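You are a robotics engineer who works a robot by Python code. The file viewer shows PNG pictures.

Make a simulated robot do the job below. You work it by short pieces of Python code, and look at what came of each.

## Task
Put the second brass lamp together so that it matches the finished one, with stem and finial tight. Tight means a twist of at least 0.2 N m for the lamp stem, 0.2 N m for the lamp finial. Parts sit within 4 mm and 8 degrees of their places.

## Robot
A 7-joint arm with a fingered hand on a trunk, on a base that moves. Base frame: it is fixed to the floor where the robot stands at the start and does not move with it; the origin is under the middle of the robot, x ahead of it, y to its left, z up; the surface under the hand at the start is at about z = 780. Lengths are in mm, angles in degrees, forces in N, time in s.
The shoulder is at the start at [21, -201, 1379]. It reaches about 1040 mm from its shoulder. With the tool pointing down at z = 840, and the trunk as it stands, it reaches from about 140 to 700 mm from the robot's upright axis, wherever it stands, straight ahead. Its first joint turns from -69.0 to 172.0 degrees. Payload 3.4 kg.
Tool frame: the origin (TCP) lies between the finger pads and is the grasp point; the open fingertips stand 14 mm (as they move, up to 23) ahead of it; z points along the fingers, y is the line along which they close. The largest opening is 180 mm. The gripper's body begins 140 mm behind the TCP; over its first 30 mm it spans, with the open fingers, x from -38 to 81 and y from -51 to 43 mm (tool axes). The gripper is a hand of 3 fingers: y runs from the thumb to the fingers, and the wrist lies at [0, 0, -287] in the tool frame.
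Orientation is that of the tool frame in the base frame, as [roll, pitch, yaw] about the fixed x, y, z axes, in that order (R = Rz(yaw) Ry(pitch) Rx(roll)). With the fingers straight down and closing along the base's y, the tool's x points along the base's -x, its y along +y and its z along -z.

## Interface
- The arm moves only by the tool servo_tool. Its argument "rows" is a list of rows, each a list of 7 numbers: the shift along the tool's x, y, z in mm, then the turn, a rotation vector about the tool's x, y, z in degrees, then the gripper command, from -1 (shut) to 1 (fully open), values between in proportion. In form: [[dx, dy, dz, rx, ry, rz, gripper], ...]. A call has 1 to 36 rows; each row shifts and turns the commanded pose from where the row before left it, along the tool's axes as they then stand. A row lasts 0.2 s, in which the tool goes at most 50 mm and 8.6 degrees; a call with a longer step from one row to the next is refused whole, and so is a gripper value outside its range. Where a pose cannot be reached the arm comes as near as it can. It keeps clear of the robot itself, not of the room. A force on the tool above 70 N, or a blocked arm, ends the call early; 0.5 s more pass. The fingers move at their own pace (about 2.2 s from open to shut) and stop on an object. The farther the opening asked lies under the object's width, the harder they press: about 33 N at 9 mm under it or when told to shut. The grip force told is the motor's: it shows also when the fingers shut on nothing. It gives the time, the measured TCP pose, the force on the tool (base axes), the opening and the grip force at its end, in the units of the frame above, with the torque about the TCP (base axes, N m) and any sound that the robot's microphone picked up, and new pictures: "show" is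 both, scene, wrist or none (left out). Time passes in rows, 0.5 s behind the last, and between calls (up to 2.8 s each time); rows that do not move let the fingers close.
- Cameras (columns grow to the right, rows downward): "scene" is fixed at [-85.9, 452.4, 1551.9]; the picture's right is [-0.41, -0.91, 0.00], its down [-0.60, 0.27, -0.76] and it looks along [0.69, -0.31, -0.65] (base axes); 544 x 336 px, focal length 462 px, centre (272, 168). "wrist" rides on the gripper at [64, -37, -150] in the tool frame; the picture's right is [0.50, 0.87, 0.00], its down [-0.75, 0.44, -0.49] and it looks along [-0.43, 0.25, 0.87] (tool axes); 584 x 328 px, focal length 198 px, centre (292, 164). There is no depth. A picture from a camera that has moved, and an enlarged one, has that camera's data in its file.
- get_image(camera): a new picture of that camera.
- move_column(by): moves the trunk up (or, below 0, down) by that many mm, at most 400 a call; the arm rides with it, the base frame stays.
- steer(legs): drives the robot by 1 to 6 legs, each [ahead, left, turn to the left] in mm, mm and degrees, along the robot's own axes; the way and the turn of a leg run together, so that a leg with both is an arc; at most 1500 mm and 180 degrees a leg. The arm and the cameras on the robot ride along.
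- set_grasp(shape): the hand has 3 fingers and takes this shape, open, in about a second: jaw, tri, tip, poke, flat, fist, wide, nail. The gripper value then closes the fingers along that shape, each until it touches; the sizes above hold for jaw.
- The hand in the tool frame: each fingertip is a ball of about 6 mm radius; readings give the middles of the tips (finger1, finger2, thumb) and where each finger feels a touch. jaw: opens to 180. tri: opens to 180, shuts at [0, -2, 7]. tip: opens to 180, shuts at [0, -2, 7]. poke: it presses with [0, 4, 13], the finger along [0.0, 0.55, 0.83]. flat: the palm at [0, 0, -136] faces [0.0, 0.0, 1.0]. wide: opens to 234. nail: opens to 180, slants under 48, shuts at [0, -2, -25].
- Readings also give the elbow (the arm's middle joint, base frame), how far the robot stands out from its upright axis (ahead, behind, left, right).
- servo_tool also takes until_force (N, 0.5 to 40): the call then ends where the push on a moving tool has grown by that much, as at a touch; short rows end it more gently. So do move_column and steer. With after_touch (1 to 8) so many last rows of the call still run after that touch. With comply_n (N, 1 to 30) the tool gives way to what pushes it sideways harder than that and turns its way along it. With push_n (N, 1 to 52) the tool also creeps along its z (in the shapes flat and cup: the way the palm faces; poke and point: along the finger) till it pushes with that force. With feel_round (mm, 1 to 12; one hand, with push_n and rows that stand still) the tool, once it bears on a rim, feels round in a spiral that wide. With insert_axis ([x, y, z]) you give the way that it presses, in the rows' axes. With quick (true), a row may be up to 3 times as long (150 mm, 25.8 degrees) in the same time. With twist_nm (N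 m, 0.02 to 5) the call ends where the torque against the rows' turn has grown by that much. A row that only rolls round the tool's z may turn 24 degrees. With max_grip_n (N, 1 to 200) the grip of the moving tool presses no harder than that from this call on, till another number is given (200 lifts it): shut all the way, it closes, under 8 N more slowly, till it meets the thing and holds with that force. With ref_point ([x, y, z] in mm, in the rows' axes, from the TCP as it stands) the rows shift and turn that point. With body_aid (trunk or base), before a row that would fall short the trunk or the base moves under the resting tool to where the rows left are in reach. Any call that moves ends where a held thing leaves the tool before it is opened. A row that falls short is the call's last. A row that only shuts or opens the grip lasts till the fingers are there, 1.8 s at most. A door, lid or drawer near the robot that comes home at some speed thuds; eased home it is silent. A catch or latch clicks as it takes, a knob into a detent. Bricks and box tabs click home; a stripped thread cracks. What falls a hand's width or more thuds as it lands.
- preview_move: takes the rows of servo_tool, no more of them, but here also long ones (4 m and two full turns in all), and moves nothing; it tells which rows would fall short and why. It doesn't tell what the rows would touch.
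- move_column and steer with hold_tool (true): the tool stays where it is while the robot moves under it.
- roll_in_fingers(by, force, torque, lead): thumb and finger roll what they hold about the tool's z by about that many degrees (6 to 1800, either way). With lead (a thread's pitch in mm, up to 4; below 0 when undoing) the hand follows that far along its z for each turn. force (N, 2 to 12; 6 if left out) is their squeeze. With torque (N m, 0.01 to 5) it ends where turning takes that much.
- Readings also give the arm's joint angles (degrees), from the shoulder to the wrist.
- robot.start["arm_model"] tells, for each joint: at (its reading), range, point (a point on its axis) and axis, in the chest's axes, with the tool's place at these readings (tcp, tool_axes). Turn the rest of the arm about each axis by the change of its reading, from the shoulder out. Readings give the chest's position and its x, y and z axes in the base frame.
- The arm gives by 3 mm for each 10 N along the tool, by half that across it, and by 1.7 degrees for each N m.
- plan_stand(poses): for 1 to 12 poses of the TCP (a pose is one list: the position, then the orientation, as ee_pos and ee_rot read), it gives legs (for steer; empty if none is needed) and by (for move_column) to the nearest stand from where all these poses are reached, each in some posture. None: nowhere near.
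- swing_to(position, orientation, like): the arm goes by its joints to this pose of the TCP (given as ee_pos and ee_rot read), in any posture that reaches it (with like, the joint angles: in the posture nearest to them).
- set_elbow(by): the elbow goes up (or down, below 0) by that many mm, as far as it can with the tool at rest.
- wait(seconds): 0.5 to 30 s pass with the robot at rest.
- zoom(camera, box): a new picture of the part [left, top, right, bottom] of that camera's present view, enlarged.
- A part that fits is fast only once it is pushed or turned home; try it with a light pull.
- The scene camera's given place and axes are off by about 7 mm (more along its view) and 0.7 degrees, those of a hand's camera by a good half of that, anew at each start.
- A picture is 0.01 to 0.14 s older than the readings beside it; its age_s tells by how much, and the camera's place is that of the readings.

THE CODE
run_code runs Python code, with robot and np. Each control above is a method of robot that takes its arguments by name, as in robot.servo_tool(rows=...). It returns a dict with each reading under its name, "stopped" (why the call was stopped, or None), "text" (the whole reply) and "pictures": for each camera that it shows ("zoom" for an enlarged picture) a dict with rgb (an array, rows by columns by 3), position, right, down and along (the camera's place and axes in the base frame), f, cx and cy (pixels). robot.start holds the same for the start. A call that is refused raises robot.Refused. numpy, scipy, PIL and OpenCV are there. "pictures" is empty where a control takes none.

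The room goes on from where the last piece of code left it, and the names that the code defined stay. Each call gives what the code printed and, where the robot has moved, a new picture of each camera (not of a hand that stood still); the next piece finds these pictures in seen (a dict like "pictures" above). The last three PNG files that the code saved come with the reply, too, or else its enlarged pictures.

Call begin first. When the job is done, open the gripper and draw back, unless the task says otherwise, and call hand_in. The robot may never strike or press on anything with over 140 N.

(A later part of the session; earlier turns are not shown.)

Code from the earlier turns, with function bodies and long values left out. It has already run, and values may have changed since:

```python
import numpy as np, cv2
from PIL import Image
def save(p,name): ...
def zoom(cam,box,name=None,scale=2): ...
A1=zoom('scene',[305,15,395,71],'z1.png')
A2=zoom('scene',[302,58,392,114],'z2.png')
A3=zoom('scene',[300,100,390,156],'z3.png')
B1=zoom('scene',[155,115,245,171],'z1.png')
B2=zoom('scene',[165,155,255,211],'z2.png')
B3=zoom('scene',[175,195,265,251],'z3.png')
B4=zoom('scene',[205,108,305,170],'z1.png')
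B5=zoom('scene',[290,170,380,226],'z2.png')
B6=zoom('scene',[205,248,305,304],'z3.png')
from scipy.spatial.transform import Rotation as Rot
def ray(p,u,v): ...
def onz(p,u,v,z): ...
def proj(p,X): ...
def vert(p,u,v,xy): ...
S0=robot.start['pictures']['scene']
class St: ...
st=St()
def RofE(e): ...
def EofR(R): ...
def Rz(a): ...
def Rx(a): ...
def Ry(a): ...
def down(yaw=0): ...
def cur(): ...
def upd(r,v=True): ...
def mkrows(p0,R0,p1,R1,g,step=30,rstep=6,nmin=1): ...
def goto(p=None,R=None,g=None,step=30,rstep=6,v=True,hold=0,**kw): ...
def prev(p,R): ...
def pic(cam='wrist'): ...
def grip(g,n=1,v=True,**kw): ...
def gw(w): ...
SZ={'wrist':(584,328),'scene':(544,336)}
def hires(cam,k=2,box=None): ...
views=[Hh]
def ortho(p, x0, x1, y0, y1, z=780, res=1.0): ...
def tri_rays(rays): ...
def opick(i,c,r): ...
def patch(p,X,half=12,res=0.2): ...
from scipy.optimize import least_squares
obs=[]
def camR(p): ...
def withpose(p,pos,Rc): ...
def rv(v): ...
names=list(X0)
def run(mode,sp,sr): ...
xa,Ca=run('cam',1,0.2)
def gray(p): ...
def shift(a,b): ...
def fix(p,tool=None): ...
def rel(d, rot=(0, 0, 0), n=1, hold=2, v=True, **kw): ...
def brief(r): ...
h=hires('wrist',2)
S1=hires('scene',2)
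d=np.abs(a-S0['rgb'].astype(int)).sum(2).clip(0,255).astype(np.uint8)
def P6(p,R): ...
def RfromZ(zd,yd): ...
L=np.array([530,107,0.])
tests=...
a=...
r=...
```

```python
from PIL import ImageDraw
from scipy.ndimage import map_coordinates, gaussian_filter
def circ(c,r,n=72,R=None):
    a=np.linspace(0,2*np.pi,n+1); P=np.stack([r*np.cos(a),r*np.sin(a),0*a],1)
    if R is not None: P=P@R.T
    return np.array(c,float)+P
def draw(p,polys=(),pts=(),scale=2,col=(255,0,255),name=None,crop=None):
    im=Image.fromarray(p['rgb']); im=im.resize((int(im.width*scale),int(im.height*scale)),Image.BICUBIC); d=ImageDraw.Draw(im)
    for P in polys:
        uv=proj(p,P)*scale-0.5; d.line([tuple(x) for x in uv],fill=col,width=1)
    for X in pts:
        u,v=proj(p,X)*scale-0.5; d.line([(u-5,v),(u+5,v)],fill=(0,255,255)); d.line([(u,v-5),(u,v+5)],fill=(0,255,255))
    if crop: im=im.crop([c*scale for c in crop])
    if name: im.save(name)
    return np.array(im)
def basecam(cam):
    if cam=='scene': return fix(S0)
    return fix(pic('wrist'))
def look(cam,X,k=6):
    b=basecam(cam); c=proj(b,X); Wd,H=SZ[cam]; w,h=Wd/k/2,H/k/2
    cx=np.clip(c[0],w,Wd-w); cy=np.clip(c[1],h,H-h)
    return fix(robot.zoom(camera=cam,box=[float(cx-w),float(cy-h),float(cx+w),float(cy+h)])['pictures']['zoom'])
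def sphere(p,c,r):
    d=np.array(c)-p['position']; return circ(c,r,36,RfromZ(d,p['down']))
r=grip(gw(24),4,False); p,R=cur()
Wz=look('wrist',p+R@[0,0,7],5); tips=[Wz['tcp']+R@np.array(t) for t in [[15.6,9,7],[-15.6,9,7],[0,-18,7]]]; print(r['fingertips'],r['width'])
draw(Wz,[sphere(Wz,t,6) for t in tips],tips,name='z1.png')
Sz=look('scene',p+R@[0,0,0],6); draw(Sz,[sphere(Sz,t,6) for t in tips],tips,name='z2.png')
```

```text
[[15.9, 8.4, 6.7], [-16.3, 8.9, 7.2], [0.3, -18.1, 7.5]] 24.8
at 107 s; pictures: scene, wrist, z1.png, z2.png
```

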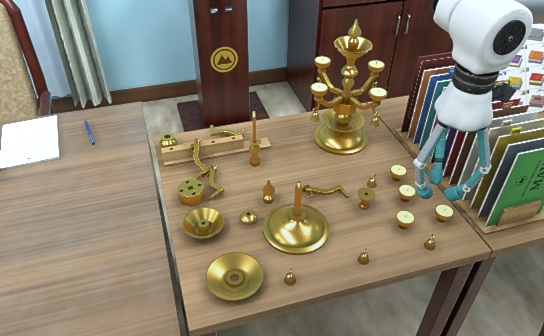

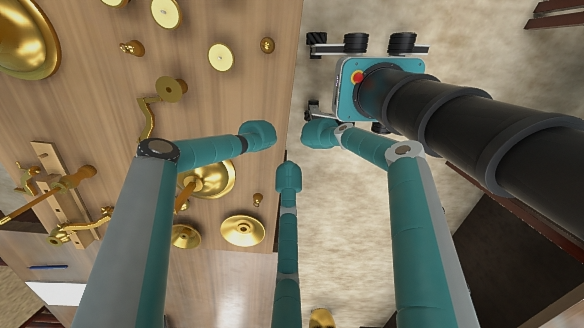

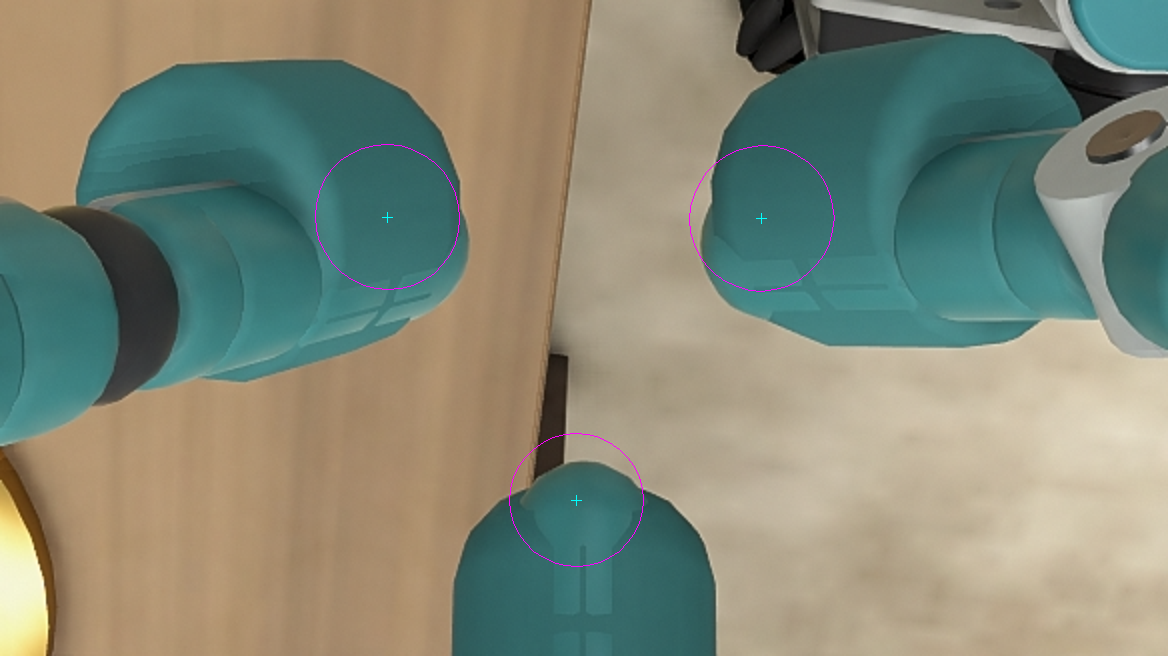

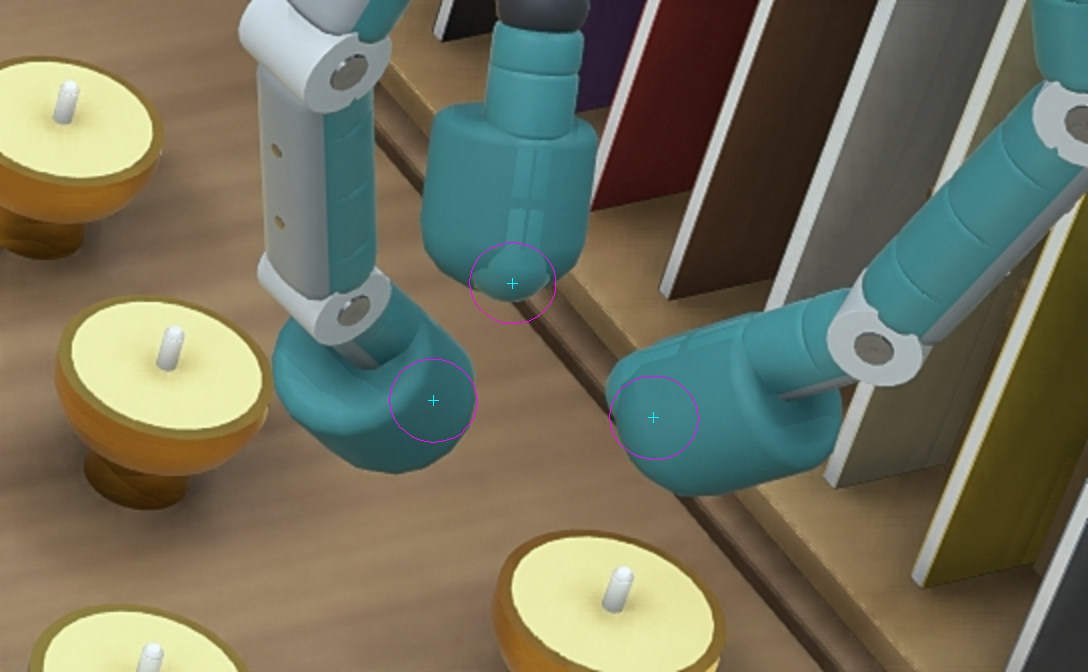

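```python
TZ=781.0
def ell(p,ul,ur,vc,xy=None,z=None,s=2):
    # left/right extremes and centre row of a horizontal circle, in the 2x shown picture
    p=fix(p) if 'raw' not in p else p
    u=(ul+ur)/2/s; v=vc/s
    X=onz(p,u,v,z) if z is not None else vert(p,u,v,xy)
    a=onz(p,ul/s,v,X[2]); b=onz(p,ur/s,v,X[2]); d=(X-p['position'])[:2]; d/=np.linalg.norm(d); n=np.array([-d[1],d[0]])
    return X,abs((a-b)[:2]@n)/2
X,r=ell(A3,174,817,452,z=TZ+7); print('ref base',X,r); REF=X[:2]
for n,a in dict(dishrim=(A3,268,779,236),ballmax=(A3,418,637,205),dishboss=(A3,442,590,270),hubtop=(A3,405,682,28),
   knurltop=(A2,470,603,445),bulb=(A2,485,627,290),bead=(A2,475,675,160),spoolfoot=(A2,518,645,108),bowlrim=(A1,353,814,355),finknurl=(A1,520,655,312),finbulb=(A1,524,679,212),fintip=(A1,615,630,48)).items():
    X,r=ell(*a,xy=REF); print(n,X,X[2]-TZ,round(r,1))
for n,a in dict(dishrim=(B6,6,636,338),dishboss=(B6,232,415,353),dishhole=(B6,275,372,353)).items():
    X,r=ell(*a,xy=[451.5,283.2]); print(n,X,X[2]-TZ,round(r,1))
for n,a in dict(bowlrim=(B3,93,593,330),bowlboss=(B3,280,410,337),bowlhole=(B3,320,368,337),bowlfloor=(B3,222,483,405)).items():
    X,r=ell(*a,xy=[609.1,298.1]); print(n,X,X[2]-TZ,round(r,1))
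for n,a in dict(beadmax=(B3,777,996,263),beadhole=(B3,861,909,226)).items():
    X,r=ell(*a,xy=[595.5,195.5]); print(n,X,X[2]-TZ,round(r,1))
for n,a in dict(spooltop=(B5,812,1029,287),spoolfoot=(B5,827,960,425),waist=(B5,854,950,390)).items():
    X,r=ell(*a,xy=[527.6,-75.1]); print(n,X,X[2]-TZ,round(r,1))
X,r=ell(B4,486,600,597,z=TZ); print('stem',X,r); STEM=X[:2]
for n,a in dict(knurl=(B4,484,602,562),waist=(B4,503,580,510),bulb=(B4,477,605,438),flange=(B4,481,598,370),rodtop=(B4,516,552,42)).items():
    X,r=ell(*a,xy=STEM); print(n,X,X[2]-TZ,round(r,1))
X,r=ell(B6,858,991,385,z=TZ+1); print('bell',X,r); b=X[:2]
for n,a in dict(body=(B6,874,979,345),ringtop=(B6,930,938,252)).items():
    X,r=ell(*a,xy=b); print(n,X,X[2]-TZ,round(r,1))
for n,a in dict(collar=(B5,310,519,520),posttop=(B5,411,496,192),studtop=(B5,438,483,130)).items():
    X,r=ell(*a,xy=[503.7,54.2]); print(n,X,X[2]-TZ,round(r,1))
```

```text
ref base [ 780.19 -158.8   788.  ] 73.86973139105889
dishrim [ 780.36 -158.55  849.11] 68.10889654916048 56.9
ballmax [ 780.39 -158.51  857.57] 76.57241870693474 24.3
dishboss [ 780.73 -158.02  839.64] 58.63934542209688 16.6
hubtop [ 781.39 -157.09  904.32] 123.3152447661032 30.0
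knurltop [ 780.74 -158.02  926.72] 145.72314869004026 14.2
bulb [ 780.91 -157.77  965.06] 184.0593363191058 14.9
bead [ 780.74 -158.01  996.07] 215.0745815446736 20.6
spoolfoot [ 780.81 -157.92 1008.16] 227.1596405484073 13.0
bowlrim [ 780.62 -158.18 1068.24] 287.24278224851537 45.5
finknurl [ 780.83 -157.89 1077.43] 296.42968297977563 13.3
finbulb [ 780.78 -157.96 1098.51] 317.509324530728 15.0
fintip [ 780.91 -157.78 1131.94] 350.9370026980537 1.4
dishrim [451.56 283.39 800.83] 19.83351523980855 57.4
dishboss [451.48 283.13 796.24] 15.237358505437555 16.7
dishhole [451.48 283.13 796.24] 15.237358505437555 8.9
bowlrim [608.96 297.47 807.32] 26.318245551339942 45.1
bowlboss [608.91 297.27 805.38] 24.381110987146485 11.8
bowlhole [608.95 297.45 805.42] 24.41851237952403 4.3
bowlfloor [608.95 297.45 786.77] 5.768030993948969 23.9
beadmax [595.42 195.28 795.07] 14.068197529053009 20.8
beadhole [595.44 195.34 805.2 ] 24.199743046176764 4.5
spooltop [528.81 -73.69 823.36] 42.358783040066555 20.2
spoolfoot [528.72 -73.79 785.51] 4.51069896770673 12.6
waist [528.54 -74.   795.36] 14.364191746771326 9.1
stem [781.38 102.43 781.  ] 13.878974864811147
knurl [781.33 102.31 792.07] 11.070627644565207 14.3
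waist [781.38 102.45 808.29] 27.285881429991264 9.2
bulb [781.32 102.3  830.27] 49.26954353457961 15.2
flange [781.36 102.39 850.56] 69.56052372809665 13.7
rodtop [781.37 102.43 942.41] 161.40515276735414 4.0
bell [409.62 179.9  782.  ] 12.375095888104093
body [409.66 179.98 794.33] 13.331043806983871 9.7
ringtop [409.5  179.7  822.26] 41.261772088615885 0.7
collar [503.32  53.63 835.93] 54.93004404893202 18.7
posttop [503.44  53.81 917.23] 136.22889435618595 7.2
studtop [503.49  53.9  931.64] 150.63516875680364 3.8
at 107 s; pictures: none, as the robot has not moved
```

```python
goto([250,0,1000],down(60),g=1)
V1=fix(hires('wrist',2)); save(V1,'z1.png')
goto([250,60,1000],down(150))
V2=fix(hires('wrist',2)); save(V2,'z2.png')
o=[ortho(v,-400,700,-500,700,z=40,res=2) for v in (V1,V2)]
Image.fromarray(np.hstack(o)).save('z3.png')
```

```text
t 108.4 p [250.8, -2.0, 1000.8] e [-179.8, -0.2, -120.2] F [-0.2, 0.1, 0.4] T [-0.01, 0.01, 0.01] w 149.6 g 0.1 | 
t 112.4 p [248.1, 58.3, 999.7] e [179.9, 0.1, -29.5] F [-0.2, 0.1, -0.6] T [0.01, 0.02, 0.0] w 180.1 g 0.0 |
at 112 s; pictures: scene, wrist, z1.png, z2.png, z3.png
```

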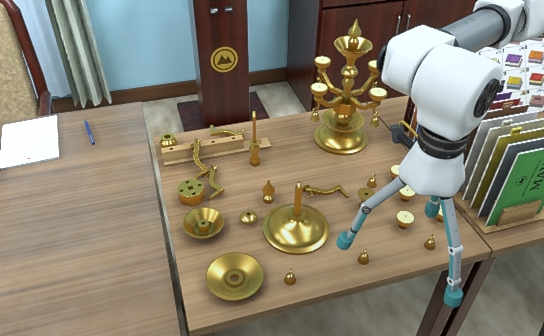

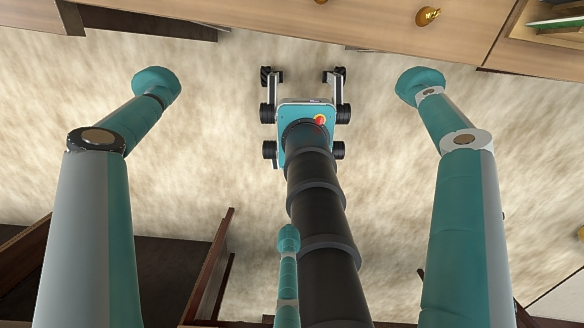

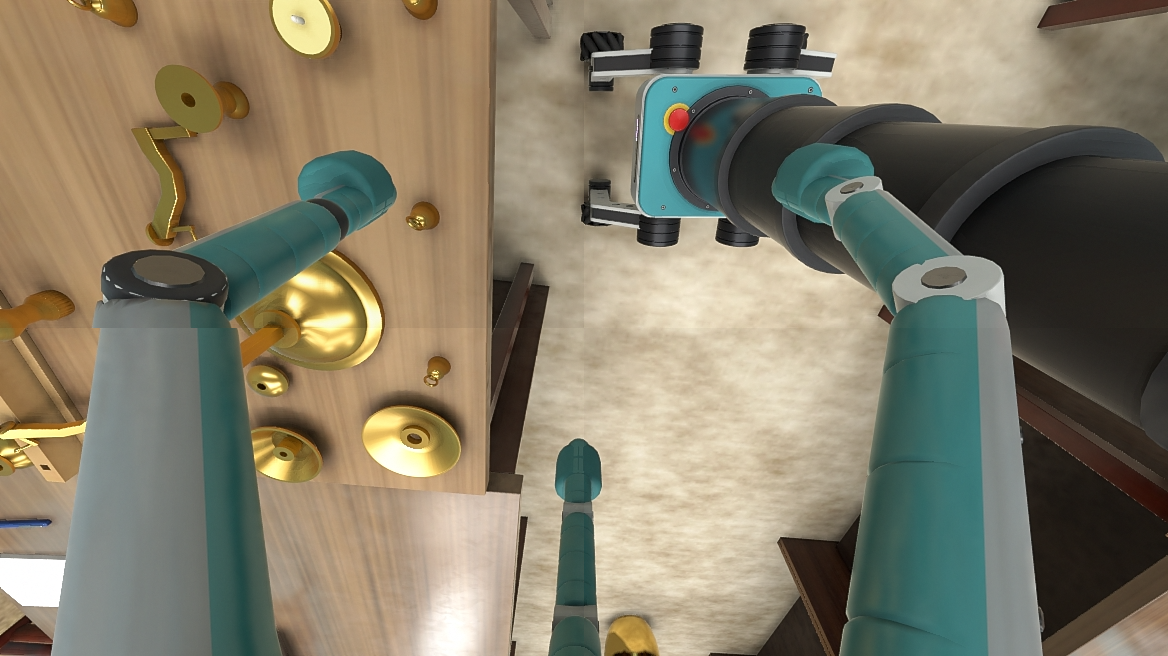

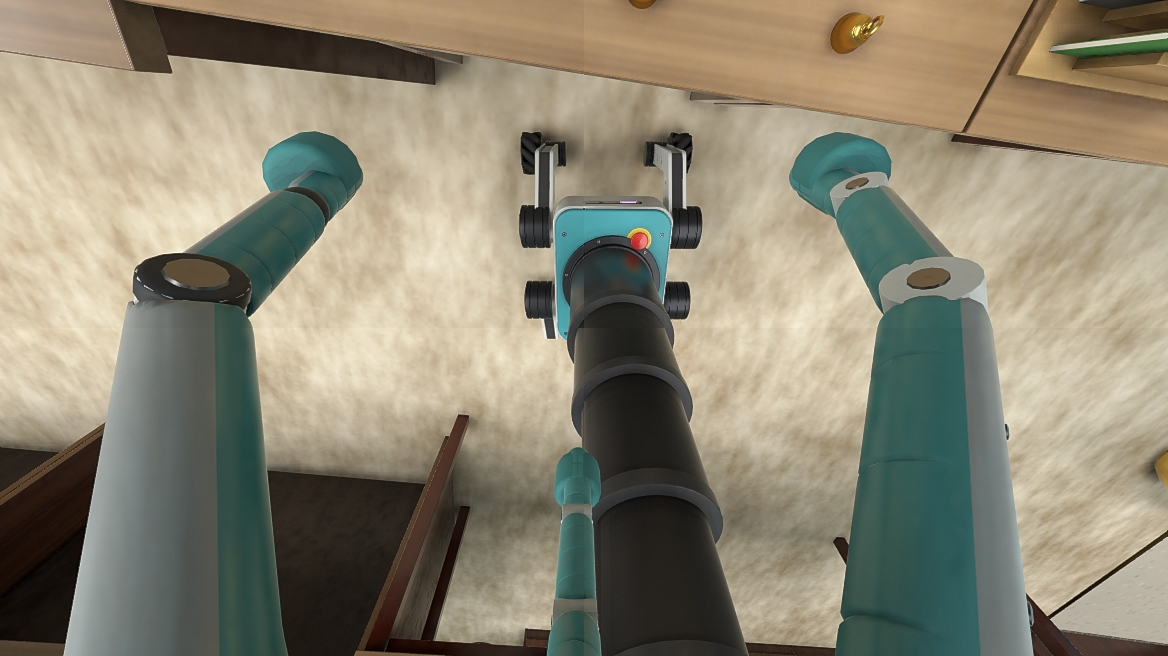

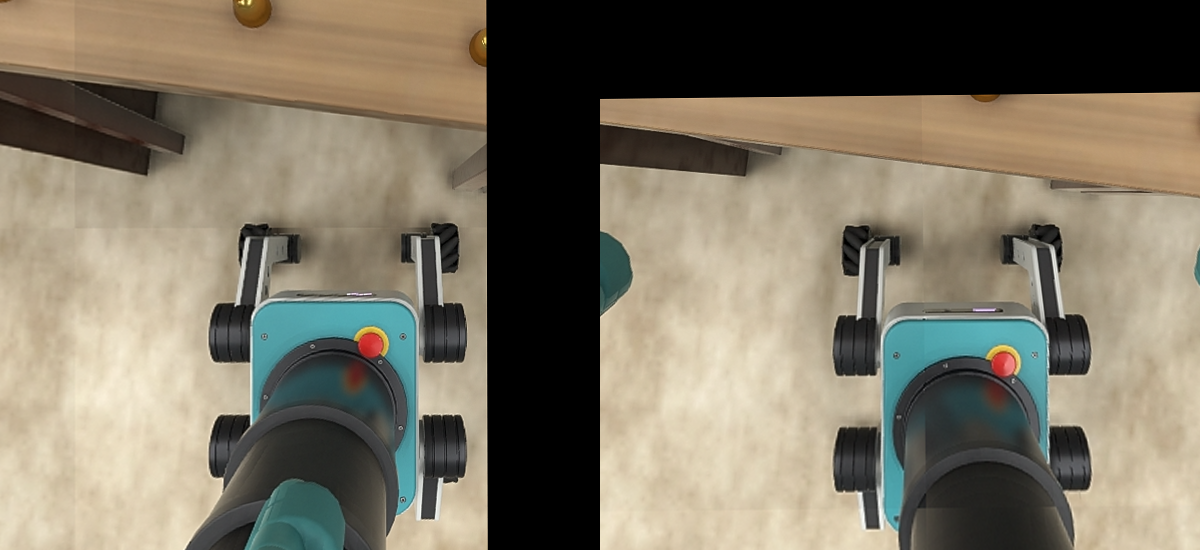

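```python
def edgepts(p,c,r,dr,sign,n=72,R=None,sig=0.8,ch=None,ang=None):
    g=p['rgb'].astype(np.float32); g=g.mean(2) if ch is None else g@np.array(ch,np.float32); g=gaussian_filter(g,sig)
    a=np.linspace(0,2*np.pi,n,endpoint=False) if ang is None else np.radians(ang); rr=np.linspace(r-dr,r+dr,81)
    D=np.stack([np.cos(a),np.sin(a),0*a],1)
    if R is not None: D=D@R.T
    P=np.array(c)+D[:,None,:]*rr[None,:,None]; uv=proj(p,P)
    H,Wd=g.shape; ok=((uv[...,0]>2)&(uv[...,0]<Wd-2)&(uv[...,1]>2)&(uv[...,1]<H-2)).all(1)
    v=map_coordinates(g,[uv[...,1]-.5,uv[...,0]-.5],order=3,mode='nearest'); d=np.gradient(v,axis=1)
    d=np.abs(d) if sign==0 else d*sign
    k=d[:,2:-2].argmax(1)+2; i=np.arange(len(a)); den=d[i,k-1]-2*d[i,k]+d[i,k+1]; off=np.clip(0.5*(d[i,k-1]-d[i,k+1])/np.where(den==0,-1,den),-1,1)
    re=rr[k]+off*(rr[1]-rr[0])
    return (np.array(c)+D*re[:,None])[ok]
def ransac_circle(P,r0,tol=0.15,rtol=0.6,it=300,fixr=False):
    rng=np.random.default_rng(0); best=None; Q=P[:,:2]
    if len(Q)<8: return None
    for _ in range(it):
        s=Q[rng.choice(len(Q),3,replace=False)]
        try: x=np.linalg.solve(np.c_[2*s,np.ones(3)],(s**2).sum(1))
        except Exception: continue
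        r=np.sqrt(max(x[2]+x[0]**2+x[1]**2,0))
        if abs(r-r0)>rtol: continue
        m=np.abs(np.linalg.norm(Q-x[:2],axis=1)-r)<tol
        if best is None or m.sum()>best.sum(): best=m
    if best is None or best.sum()<5: return None
    s=Q[best]; x=np.linalg.lstsq(np.c_[2*s,np.ones(len(s))],(s**2).sum(1),rcond=None)[0]; r=np.sqrt(x[2]+x[0]**2+x[1]**2)
    if fixr: x=least_squares(lambda c:np.linalg.norm(s-c,axis=1)-r0,x[:2]).x
    return np.array([x[0],x[1],P[0,2]]),r,int(best.sum())
def findcirc(p,c,r,dr,sign,tol=0.2,rtol=0.6,**kw):
    res=None
    for d in (dr,max(dr/2.5,0.8)):
        res=ransac_circle(edgepts(p,c,r,d,sign,**kw),r,tol,rtol)
        if res is None: return None
        c=res[0]
    return res
CL=dict(bead=([595.5,195.5,803.5],4.4,1),bowl=([609.1,298.1,803.5],4.4,1),spool=([527.6,-75.1,822.8],4.4,1),dish=([451.5,283.2,793],8.9,1),
 cupA=([437.3,-121.6,813.7],18,-1),cupB=([507,-178.2,813.7],18,-1),cupC=([578.1,-204.3,813.7],18,-1),cupD=([418.6,-215.7,813.7],18,-1))
cal=[]
def collect():
    b=basecam('wrist'); o={}; ims=[]
    for n,(c,r,s) in CL.items():
        uv=proj(b,c)
        if not(20<uv[0]<564 and 15<uv[1]<313) or (np.array(c)-b['position'])@b['along']<0: continue
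        z=look('wrist',c,4); res=findcirc(z,c,r,min(r*0.85,4),s,rtol=0.15*r,ch=[0,0,1] if s<0 else None)
        if res and res[2]>=45: o[n]=(proj(b,res[0]),round(res[1],2),res[2])
    cal.append((b,o)); print({k:v[1:] for k,v in o.items()})
def tilt(yaw,az,ang): 
    # tool z leans by ang toward azimuth az
    return rv(Rz(az)@np.array([0,-ang,0.]))@down(yaw)
for (x,y,z,yaw,az,an) in [(400,0,960,150,0,0),(430,-60,940,200,0,0),(440,-80,950,270,0,15),(450,-70,940,320,0,0),(430,-40,980,240,0,25)]:
    goto([x,y,z],tilt(yaw,az,an),hold=3); collect()
```

```text
t 114.4 p [402.1, 2.3, 961.0] e [-179.7, -0.1, -30.0] F [0.64, -0.05, -0.2] T [0.0, -0.03, 0.0] w 180.1 g 0.1 | 
{'dish': (np.float64(9.11), 72), 'cupB': (np.float64(18.26), 64)}
t 116.8 p [429.8, -59.9, 941.0] e [179.9, -0.3, 20.2] F [-0.24, -0.11, 0.26] T [0.0, 0.03, -0.01] w 180.1 g 0.0 | 
{'spool': (np.float64(4.57), 72), 'cupA': (np.float64(18.42), 72), 'cupB': (np.float64(18.23), 72), 'cupD': (np.float64(18.55), 72)}
t 119.9 p [438.9, -80.4, 948.7] e [165.3, 0.2, 89.8] F [-0.1, 0.03, 0.37] T [0.01, 0.01, 0.0] w 180.1 g 0.1 | 
{'spool': (np.float64(4.58), 72), 'cupA': (np.float64(17.94), 46), 'cupB': (np.float64(18.6), 72), 'cupC': (np.float64(18.69), 72), 'cupD': (np.float64(18.56), 72)}
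t 122.5 p [450.9, -70.5, 940.5] e [179.9, 0.0, 139.9] F [0.21, -0.15, 0.32] T [-0.01, 0.0, -0.01] w 180.1 g 0.0 | 
{'bowl': (np.float64(4.51), 72), 'spool': (np.float64(4.57), 72), 'dish': (np.float64(9.02), 72), 'cupA': (np.float64(18.42), 72), 'cupB': (np.float64(18.49), 72), 'cupC': (np.float64(18.59), 72), 'cupD': (np.float64(18.34), 51)}
t 125.9 p [431.0, -40.1, 979.3] e [158.2, -12.4, 62.4] F [0.35, -0.09, 0.05] T [-0.02, -0.02, 0.03] w 180.1 g 0.1 | 
{'spool': (np.float64(4.5), 72), 'cupB': (np.float64(18.4), 72), 'cupC': (np.float64(18.5), 72), 'cupD': (np.float64(18.43), 72)}
at 126 s; pictures: scene, wrist, 243_zoom.png, 245_zoom.png, 247_zoom.png
```

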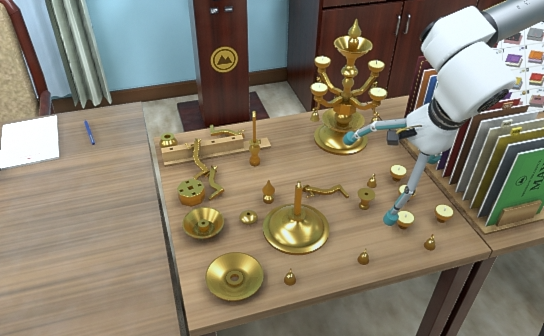

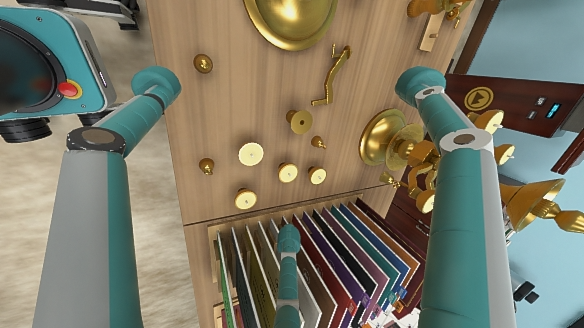

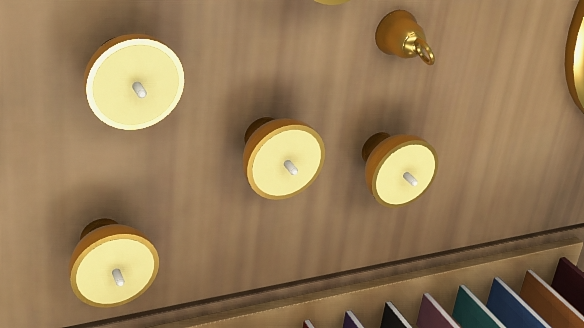

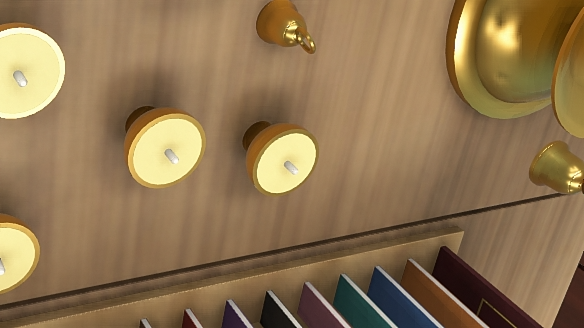

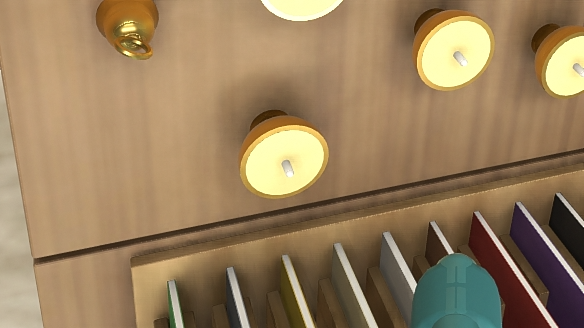

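```python
for (x,y,z,yaw,az,an) in [(470,60,1000,300,0,0),(500,180,990,320,0,10),(520,230,985,270,45,15),(540,240,980,200,0,0),(540,240,990,140,30,20),(520,220,985,80,60,15),(520,200,980,20,0,10),(480,100,1000,100,0,0),(500,0,1010,170,0,0),(480,0,1000,220,-60,20)]:
    goto([x,y,z],tilt(yaw,az,an),hold=3,v=False); collect()
sobs={}
for n,(c,r,s) in CL.items():
    z=look('scene',c,6); res=findcirc(z,c,r,min(r*0.85,4),s,tol=0.3,rtol=0.15*r,ch=[0,0,1] if s<0 else None)
    print(n,res)
    if res and res[2]>45: sobs[n]=proj(fix(S0),res[0])
```

```text
{'bead': (np.float64(4.47), 72), 'spool': (np.float64(4.48), 72), 'cupA': (np.float64(18.21), 72), 'cupB': (np.float64(18.55), 72), 'cupC': (np.float64(18.61), 72), 'cupD': (np.float64(18.58), 72)}
{'bead': (np.float64(4.48), 72), 'bowl': (np.float64(4.54), 72), 'dish': (np.float64(9.04), 72), 'cupA': (np.float64(18.52), 72), 'cupB': (np.float64(18.66), 48)}
{'bead': (np.float64(4.51), 72), 'bowl': (np.float64(4.58), 70), 'spool': (np.float64(4.51), 72), 'dish': (np.float64(9.08), 72), 'cupA': (np.float64(18.53), 45), 'cupB': (np.float64(18.65), 72), 'cupC': (np.float64(18.66), 72)}
{'bead': (np.float64(4.48), 72), 'bowl': (np.float64(4.52), 72), 'spool': (np.float64(4.45), 72), 'dish': (np.float64(9.05), 72), 'cupA': (np.float64(18.55), 72), 'cupB': (np.float64(18.54), 71), 'cupC': (np.float64(18.58), 46), 'cupD': (np.float64(18.59), 68)}
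{'bead': (np.float64(4.49), 72), 'bowl': (np.float64(4.46), 72), 'dish': (np.float64(8.99), 72)}
{'bead': (np.float64(4.48), 72), 'bowl': (np.float64(4.43), 72), 'dish': (np.float64(8.9), 72)}
{'bead': (np.float64(4.49), 72), 'bowl': (np.float64(4.48), 72), 'dish': (np.float64(8.96), 72)}
{'bead': (np.float64(4.41), 72), 'bowl': (np.float64(4.48), 72), 'dish': (np.float64(8.92), 72)}
{'spool': (np.float64(4.54), 72), 'dish': (np.float64(9.02), 72), 'cupA': (np.float64(18.09), 56), 'cupB': (np.float64(18.27), 72), 'cupD': (np.float64(18.46), 72)}
{'spool': (np.float64(4.44), 72), 'cupA': (np.float64(18.43), 71), 'cupB': (np.float64(18.53), 72), 'cupC': (np.float64(18.59), 71), 'cupD': (np.float64(18.58), 71)}
bead (array([596.71, 194.84, 803.5 ]), np.float64(4.43286978480043), 72)
bowl (array([610.55, 296.93, 803.5 ]), np.float64(4.469824599439541), 72)
spool (array([529.14, -74.12, 822.8 ]), np.float64(4.464246964348819), 72)
dish (array([453.71, 282.47, 793.  ]), np.float64(9.01383776685062), 67)
cupA (array([ 438.73, -120.18,  813.7 ]), np.float64(18.459227278526107), 72)
cupB (array([ 508.03, -176.96,  813.7 ]), np.float64(18.458199614784675), 72)
cupC (array([ 578.05, -202.77,  813.7 ]), np.float64(18.463510889475923), 72)
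cupD (array([ 419.53, -214.03,  813.7 ]), np.float64(18.485798941094743), 72)
at 155 s; pictures: scene, wrist, 380_zoom.png, 381_zoom.png, 382_zoom.png
```

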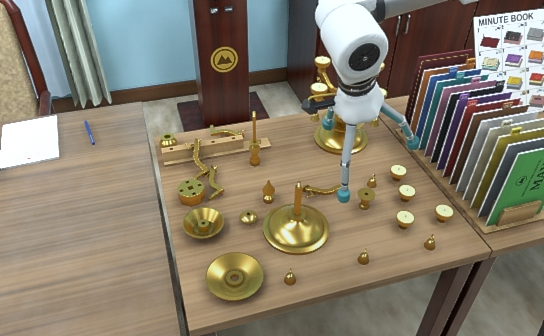

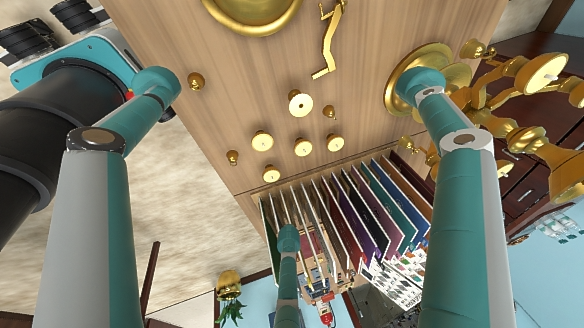

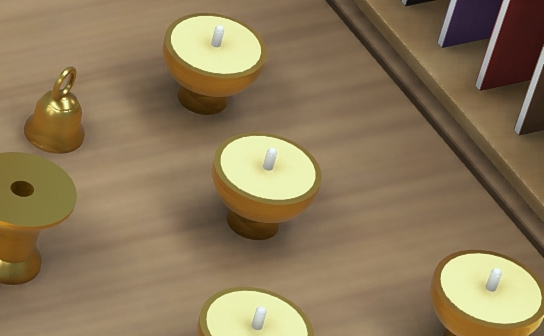

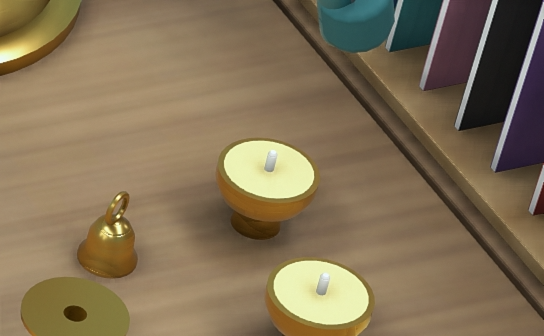

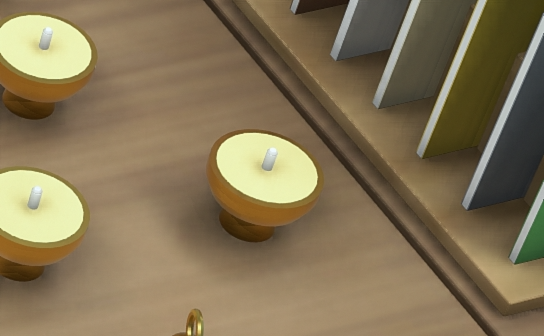

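```python
# observations: (view index, name, uv, sigma)
VV=[c[0]['raw']|{'tool':c[0]['tool']} for c in cal]+views[:7]
OB=[(i,n,o[0],0.06 if o[2]>=68 else 0.15) for i,c in enumerate(cal) for n,o in c[1].items()]
OB+=[(len(cal)+i,n,uv,0.3) for n,i,uv in obs if i<7]
OS=[(n,uv,0.05) for n,uv in sobs.items()]
# extra scene picks from the 6x zooms
def s2full(z,u,v): o,d=ray(z,u/2,v/2); return proj(S0,o+d*900)
OS+=[('rack4',s2full(B1,944.5,279),0.1),('hub',s2full(B2,310.5,392.5),0.1),('hub_r',s2full(B2,417.5,358.5),.1),('hub_b',s2full(B2,348,463),.1),('hub_t',s2full(B2,273,324),.1)]
nm=sorted({o[1] for o in OB}); Xi={n:x for n,x in zip(names,xa[12+6*7:].reshape(-1,3))}
N=len(VV)
TC0=np.mean([v['tool'][1].T@(v['position']-v['tool'][0]) for v in VV],0); print('TC0',TC0,np.std([v['tool'][1].T@(v['position']-v['tool'][0]) for v in VV],0))
def solveBA(wc,sp=0.6,sr=0.1):
    def cams(x):
        out=[]
        for i,v in enumerate(VV):
            p,R=v['tool']; d=x[12+6*i:18+6*i]
            pos=wc*v['position']+(1-wc)*(p+R@TC0)+R@x[:3]+d[:3]
            out.append(withpose(v,pos,rv(d[3:])@camR(v)@rv(x[3:6])))
        return out,withpose(S0,S0['position']+x[6:9],camR(S0)@rv(x[9:12]))
    def f(x):
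        C,S=cams(x); X=x[12+6*N:].reshape(-1,3); r=[]
        for i,n,uv,s in OB: r.append((proj(C[i],X[nm.index(n)])-uv)/s)
        for n,uv,s in OS: r.append((proj(S,X[nm.index(n)])-uv)/s)
        r+= [x[:3]/4,x[3:6]/0.5,x[6:9]/10,x[9:12]/0.8]
        D=x[12:12+6*N].reshape(-1,6); r+=[(D[:,:3]/sp).ravel(),(D[:,3:]/sr).ravel()]
        zc=[X[nm.index(n),2] for n in ('cupA','cupB','cupC','cupD')]; r.append((zc-np.mean(zc))/0.1)
        zc=[X[nm.index(n),2] for n in ('hub','hub_r','hub_b','hub_t')]; r.append((zc-np.mean(zc))/0.1)
        return np.concatenate(r)
    x=np.concatenate([np.zeros(12+6*N),np.ravel([Xi[n] for n in nm])])
    s=least_squares(f,x,loss='soft_l1',f_scale=2); x=s.x; D=x[12:12+6*N].reshape(-1,6)
    sd=np.sqrt(np.diag(np.linalg.inv(s.jac.T@s.jac)))
    print('wc',wc,'cost',round(s.cost,1),'ext',x[:6],'scene',x[6:12],'\n  sd',sd[:12],'Dstd',D.std(0))
    return x
for wc in (0,1,0.5): xx=solveBA(wc)
for n,X in zip(nm,xx[12+6*N:].reshape(-1,3)): print(n,X)
```

```text
TC0 [  63.88  -36.93 -150.25] [0.96 1.36 0.8 ]
wc 0 cost 58.2 ext [-2.08  3.77  6.73 -0.06  0.25 -0.18] scene [-1.65 -0.3   9.21  0.25  0.39 -0.55] 
  sd [0.25 0.23 1.1  0.04 0.05 0.07 1.18 1.2  1.45 0.06 0.07 0.06] Dstd [0.36 0.31 0.48 0.07 0.04 0.06]
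wc 1 cost 62.9 ext [-2.05  3.85  7.   -0.05  0.17 -0.04] scene [-3.23  2.06  9.41  0.26  0.5  -0.42] 
  sd [0.26 0.24 1.12 0.04 0.05 0.07 1.17 1.2  1.47 0.06 0.07 0.06] Dstd [0.42 0.33 0.6  0.06 0.05 0.05]
wc 0.5 cost 52.0 ext [-2.06  3.82  6.88 -0.05  0.21 -0.11] scene [-2.43  0.84  9.27  0.26  0.45 -0.49] 
  sd [0.25 0.23 1.09 0.04 0.05 0.07 1.16 1.19 1.45 0.06 0.07 0.06] Dstd [0.28 0.22 0.43 0.06 0.04 0.06]
bead [595.37 194.75 800.65]
bowl [609.25 296.87 800.61]
cupA [ 436.85 -120.09  811.02]
cupB [ 506.36 -177.15  810.99]
cupC [ 576.55 -203.18  810.96]
cupD [ 417.64 -214.06  810.95]
dish [452.43 282.49 789.57]
hub [719.02 292.25 812.46]
hub_b [696.65 291.16 812.45]
hub_r [720.09 270.18 812.49]
hub_t [741.68 293.51 812.49]
rack4 [852.36 133.85 820.24]
spool [527.06 -73.92 820.49]
at 155 s; pictures: none, as the robot has not moved
```

```python
EXT=xx[:6].copy(); SC=xx[6:12].copy(); LMK={n:X for n,X in zip(nm,xx[12+6*N:].reshape(-1,3))}
def refix(p): 
    r=dict(p['raw']); 
    if p['cam']=='wrist': r['tool']=p['tool']
    return fix(r)
TC_old=np.array([64.3,-35.95,-150.49])
W2=refix(Wz); R=W2['tool'][1]; tips=[W2['tcp']+R@np.array(t) for t in [[15.6,9,7],[-15.6,9,7],[0,-18,7]]]
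a=draw(W2,[sphere(W2,t,6) for t in tips],tips,scale=1); S2=refix(Sz); b=draw(S2,[sphere(S2,t,6) for t in tips],tips,scale=1)
Image.fromarray(np.hstack([a,b[:328]])).save('z1.png')
def hp(im): g=im.astype(np.float32).mean(2); return gaussian_filter(g,1)-gaussian_filter(g,6)
def baV(i):
    v=VV[i]; p,R=v['tool']; d=xx[12+6*i:18+6*i]; return withpose(v,0.5*v['position']+0.5*(p+R@TC0)+R@xx[:3]+d[:3],rv(d[3:])@camR(v)@rv(xx[3:6]))
for (i,j,reg) in [(1,6,(640,700,20,90)),(1,4,(630,690,20,90)),(0,5,(350,400,60,150)),(1,4,(350,400,60,150)),(0,4,(510,560,200,280)),(1,6,(510,560,200,280))]:
    A,B=baV(len(cal)+i),baV(len(cal)+j); zs=np.arange(772,788,0.5)
    sc=[np.corrcoef(hp(ortho(A,*reg,z=z,res=.5)).ravel(),hp(ortho(B,*reg,z=z,res=.5)).ravel())[0,1] for z in zs]
    print(i,j,zs[np.nanargmax(sc)],np.nanmax(sc))
goto([470,107,990],down(330),hold=3)
Wb=look('wrist',[530,107,850],2); save(Wb,'z2.png'); Sb=look('scene',[530,107,860],4); save(Sb,'z3.png')
```

```text
1 6 782.5 0.5906330428214268
1 4 781.0 0.2833894548657012
0 5 779.5 0.4559137993147038
1 4 779.5 0.5873664073668453
0 4 781.0 0.3134726818279961
1 6 781.0 0.1974869389444195
t 159.4 p [468.1, 107.5, 990.4] e [180.0, -0.2, 150.2] F [0.11, 0.06, 0.24] T [-0.01, 0.03, 0.02] w 180.1 g 0.1 |
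at 159 s; pictures: scene, wrist, z1.png, z2.png, z3.png
```

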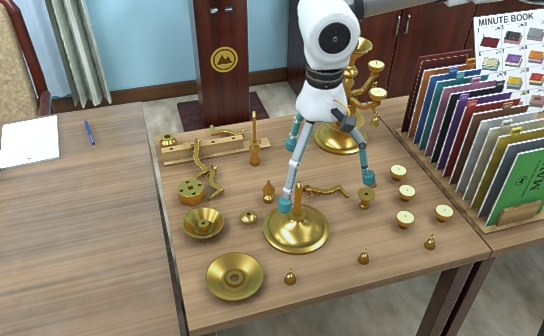

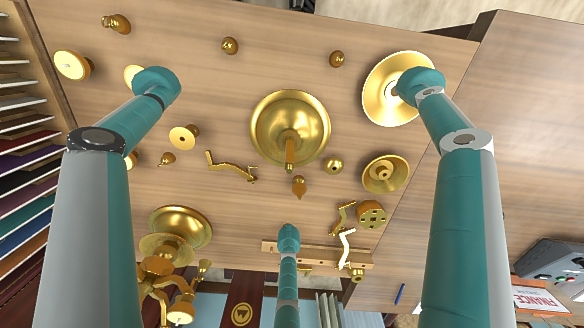

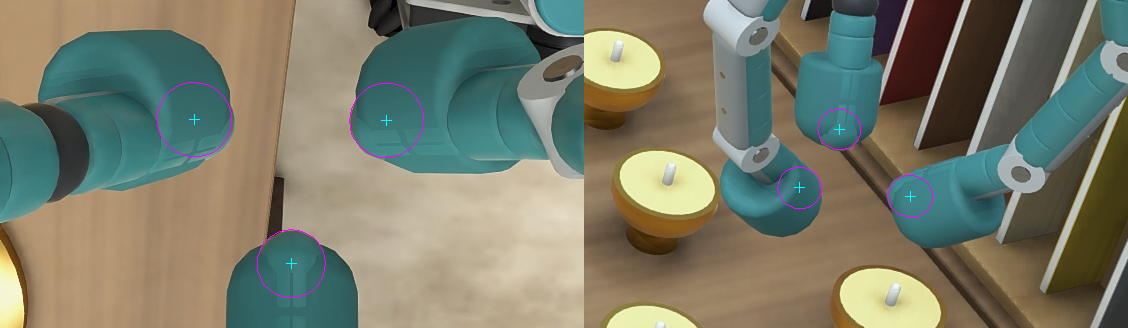

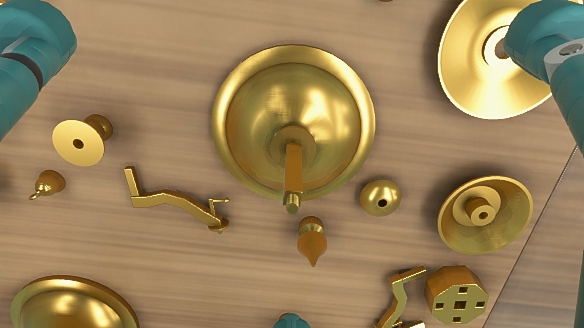

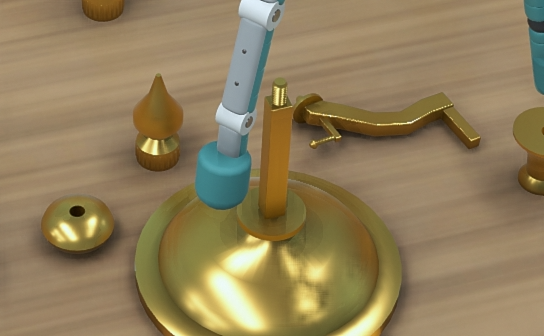

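```python
TZ=780.5
def show(p,name,scale=2): return draw(p,scale=scale,name=name)
def tri(*a,s=2):
    X,e=tri_rays([ray(p,u/s,v/s) for p,u,v in a]); return X,np.round(e,2)
X,e=tri((Wb,292.5,207),(Sb,280,82),s=1); print(X,e)
Wb=look('wrist',X-[0,0,12],6); Sb=look('scene',X-[0,0,30],6); show(Wb,'z1.png'); show(Sb,'z2.png');
```

```text
[523.73 108.32 927.15] [0.86 0.86]
at 159 s; pictures: z1.png, z2.png
```

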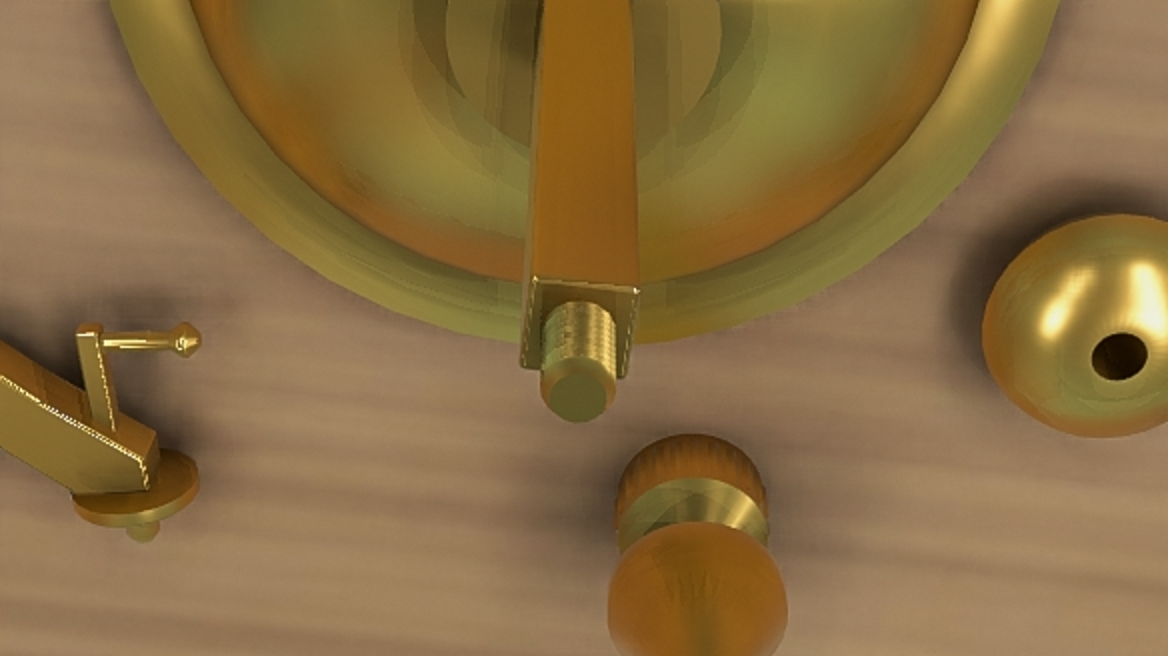

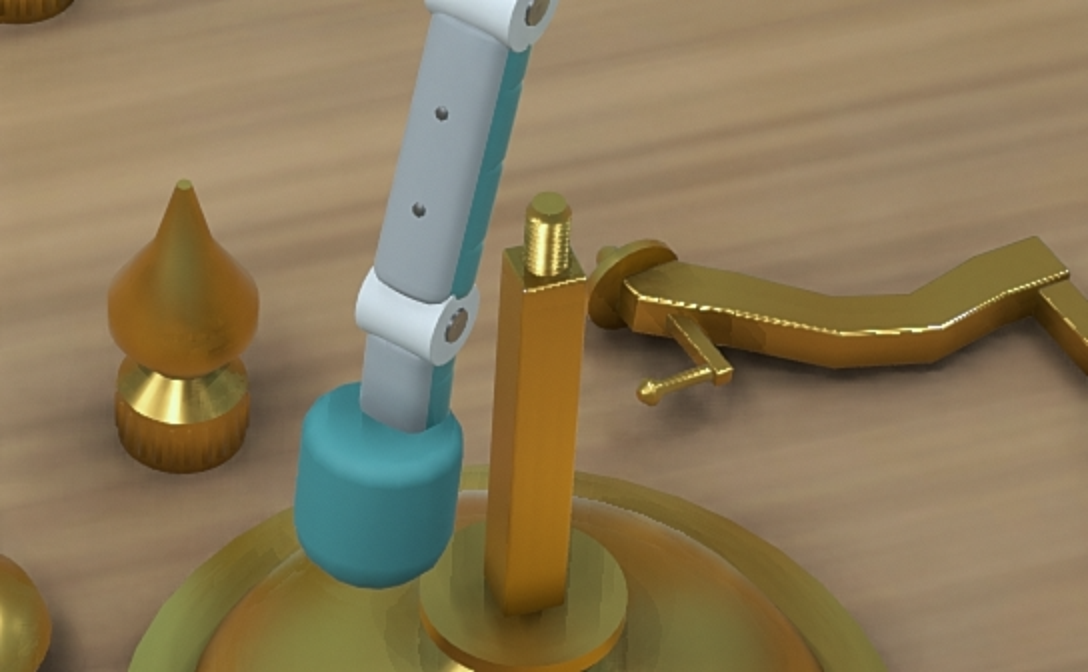

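```python
print('stud',tri((Wb,578,398),(Sb,548,203)))
c1=tri((Wb,638,290),(Sb,524,290)); c2=tri((Wb,533,278),(Sb,587,279)); print(c1,c2)
c3=tri((Wb,626,378),(Sb,505,250)); print(c3)
d=c1[0]-c2[0]; print('side',np.linalg.norm(d),np.degrees(np.arctan2(d[1],d[0])))
d=c3[0]-c1[0]; print('side',np.linalg.norm(d),np.degrees(np.arctan2(d[1],d[0])))
Lx=np.array([523.3,108.0])
print(vert(Sb,524/2,598/2,Lx))
def ellr(p,*a,**k): return ell(fix(p),*a,**k)
for n,a in dict(dishrim=(B6,6,636,338),dishboss=(B6,232,415,353)).items():
    X,r=ellr(*a,xy=LMK['dish'][:2]); print(n,X,X[2]-TZ,round(r,1))
X,r=ellr(A3,174,817,452,z=TZ+7); print('ref base',X,r); REF=X[:2]
for n,a in dict(dishrim=(A3,268,779,236),ballmax=(A3,418,637,205),dishboss=(A3,442,590,270),hubtop=(A3,405,682,28),
   knurltop=(A2,470,603,445),bulb=(A2,485,627,290),bead=(A2,475,675,160),spoolfoot=(A2,518,645,108),bowlrim=(A1,353,814,355),finknurl=(A1,520,655,312),finbulb=(A1,524,679,212),fintip=(A1,615,630,48)).items():
    X,r=ellr(*a,xy=REF); print(n,X,X[2]-TZ,round(r,1))
print('finial tip',vert(Sb,183/2,185/2,onz(Sb,182/2,432/2,TZ)))
```

```text
stud (array([525.83, 107.89, 926.3 ]), array([0.25, 0.25]))
(array([520.84, 114.2 , 912.57]), array([0.31, 0.31])) (array([519.37, 102.96, 912.37]), array([0.13, 0.13]))
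(array([531.34, 112.89, 912.79]), array([0.01, 0.01]))
side 11.335085837448089 82.58749727465269
side 10.585298304622325 -7.134535808786647
[523.75 108.8  831.84]
dishrim [452.5  282.7  794.24] 13.741395845322813 57.7
dishboss [452.42 282.44 789.64] 9.140845364233314 16.8
ref base [ 776.94 -157.97  787.5 ] 73.76073844676431
dishrim [ 777.09 -157.76  848.4 ] 67.90367735290624 56.8
ballmax [ 777.11 -157.72  856.84] 76.34024200686395 24.3
dishboss [ 777.46 -157.22  838.97] 58.46538666642334 16.5
hubtop [ 778.09 -156.33  903.44] 122.94190749269751 29.9
knurltop [ 777.43 -157.27  925.78] 145.28423962518366 14.2
bulb [ 777.59 -157.04  964.02] 183.51601786758783 14.9
bead [ 777.41 -157.3   994.95] 214.45170014809457 20.6
spoolfoot [ 777.47 -157.21 1007.01] 226.50723686585502 13.0
bowlrim [ 777.26 -157.51 1066.95] 286.45373876425515 45.5
finknurl [ 777.46 -157.22 1076.12] 295.62163464209743 13.2
finbulb [ 777.4  -157.31 1097.16] 316.6585843471805 15.0
fintip [ 777.52 -157.14 1130.52] 350.023371764544 1.4
finial tip [635.49 127.13 847.09]
at 159 s; pictures: none, as the robot has not moved
```

```python
LAMP=np.array([525.7,108.2]); LYAW=-7.2
def settle(p,R=None,tol=0.6,n=3,v=True):
    # correct the residual between target and the (averaged) readings
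    for k in range(n):
        b=basecam('wrist'); e=np.array(p,float)-b['tcp']; R0=cur()[1]
        er=Rot.from_matrix((R if R is not None else R0)@R0.T).as_rotvec(degrees=True)
        if np.linalg.norm(e)<tol and np.linalg.norm(er)<0.4: break
        rel(e*0.9,er*0.9,hold=2,v=False)
    if v: print('tcp',basecam('wrist')['tcp'],'err',np.array(p,float)-basecam('wrist')['tcp'])
D=LMK['dish']
goto([D[0],D[1],990],down(275),g=gw(140))
goto([D[0],D[1],830],down(275),hold=2)
settle([D[0],D[1],830],down(275))
w=look('wrist',D,3); print(findcirc(w,D,9,4,1,rtol=1.2))
r=goto([D[0],D[1],799],down(275),step=5,until_force=4)
settle([D[0],D[1],799],down(275))
show(look('scene',D,4),'z1.png');
```

```text
t 161.9 p [454.9, 283.4, 989.6] e [179.9, 0.2, 95.0] F [0.6, 0.2, 0.3] T [-0.04, -0.01, -0.01] w 139.1 g 0.0 | 
t 164.2 p [448.9, 282.4, 827.8] e [-179.8, 0.1, 95.1] F [0.09, -0.31, -0.16] T [-0.04, 0.01, -0.01] w 139.1 g 0.1 | 
tcp [451.86 281.79 830.42] err [ 0.57  0.7  -0.42]
(array([452.29, 282.12, 789.57]), np.float64(9.025329083112956), 72)
t 168.3 p [453.2, 283.7, 797.9] e [179.7, 0.0, 95.0] F [0.7, -0.2, 0.4] T [-0.01, 0.02, 0.0] w 139.1 g 0.0 | 
tcp [452.82 282.35 798.85] err [-0.39  0.14  0.15]
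at 170 s; pictures: scene, wrist, z1.png
```

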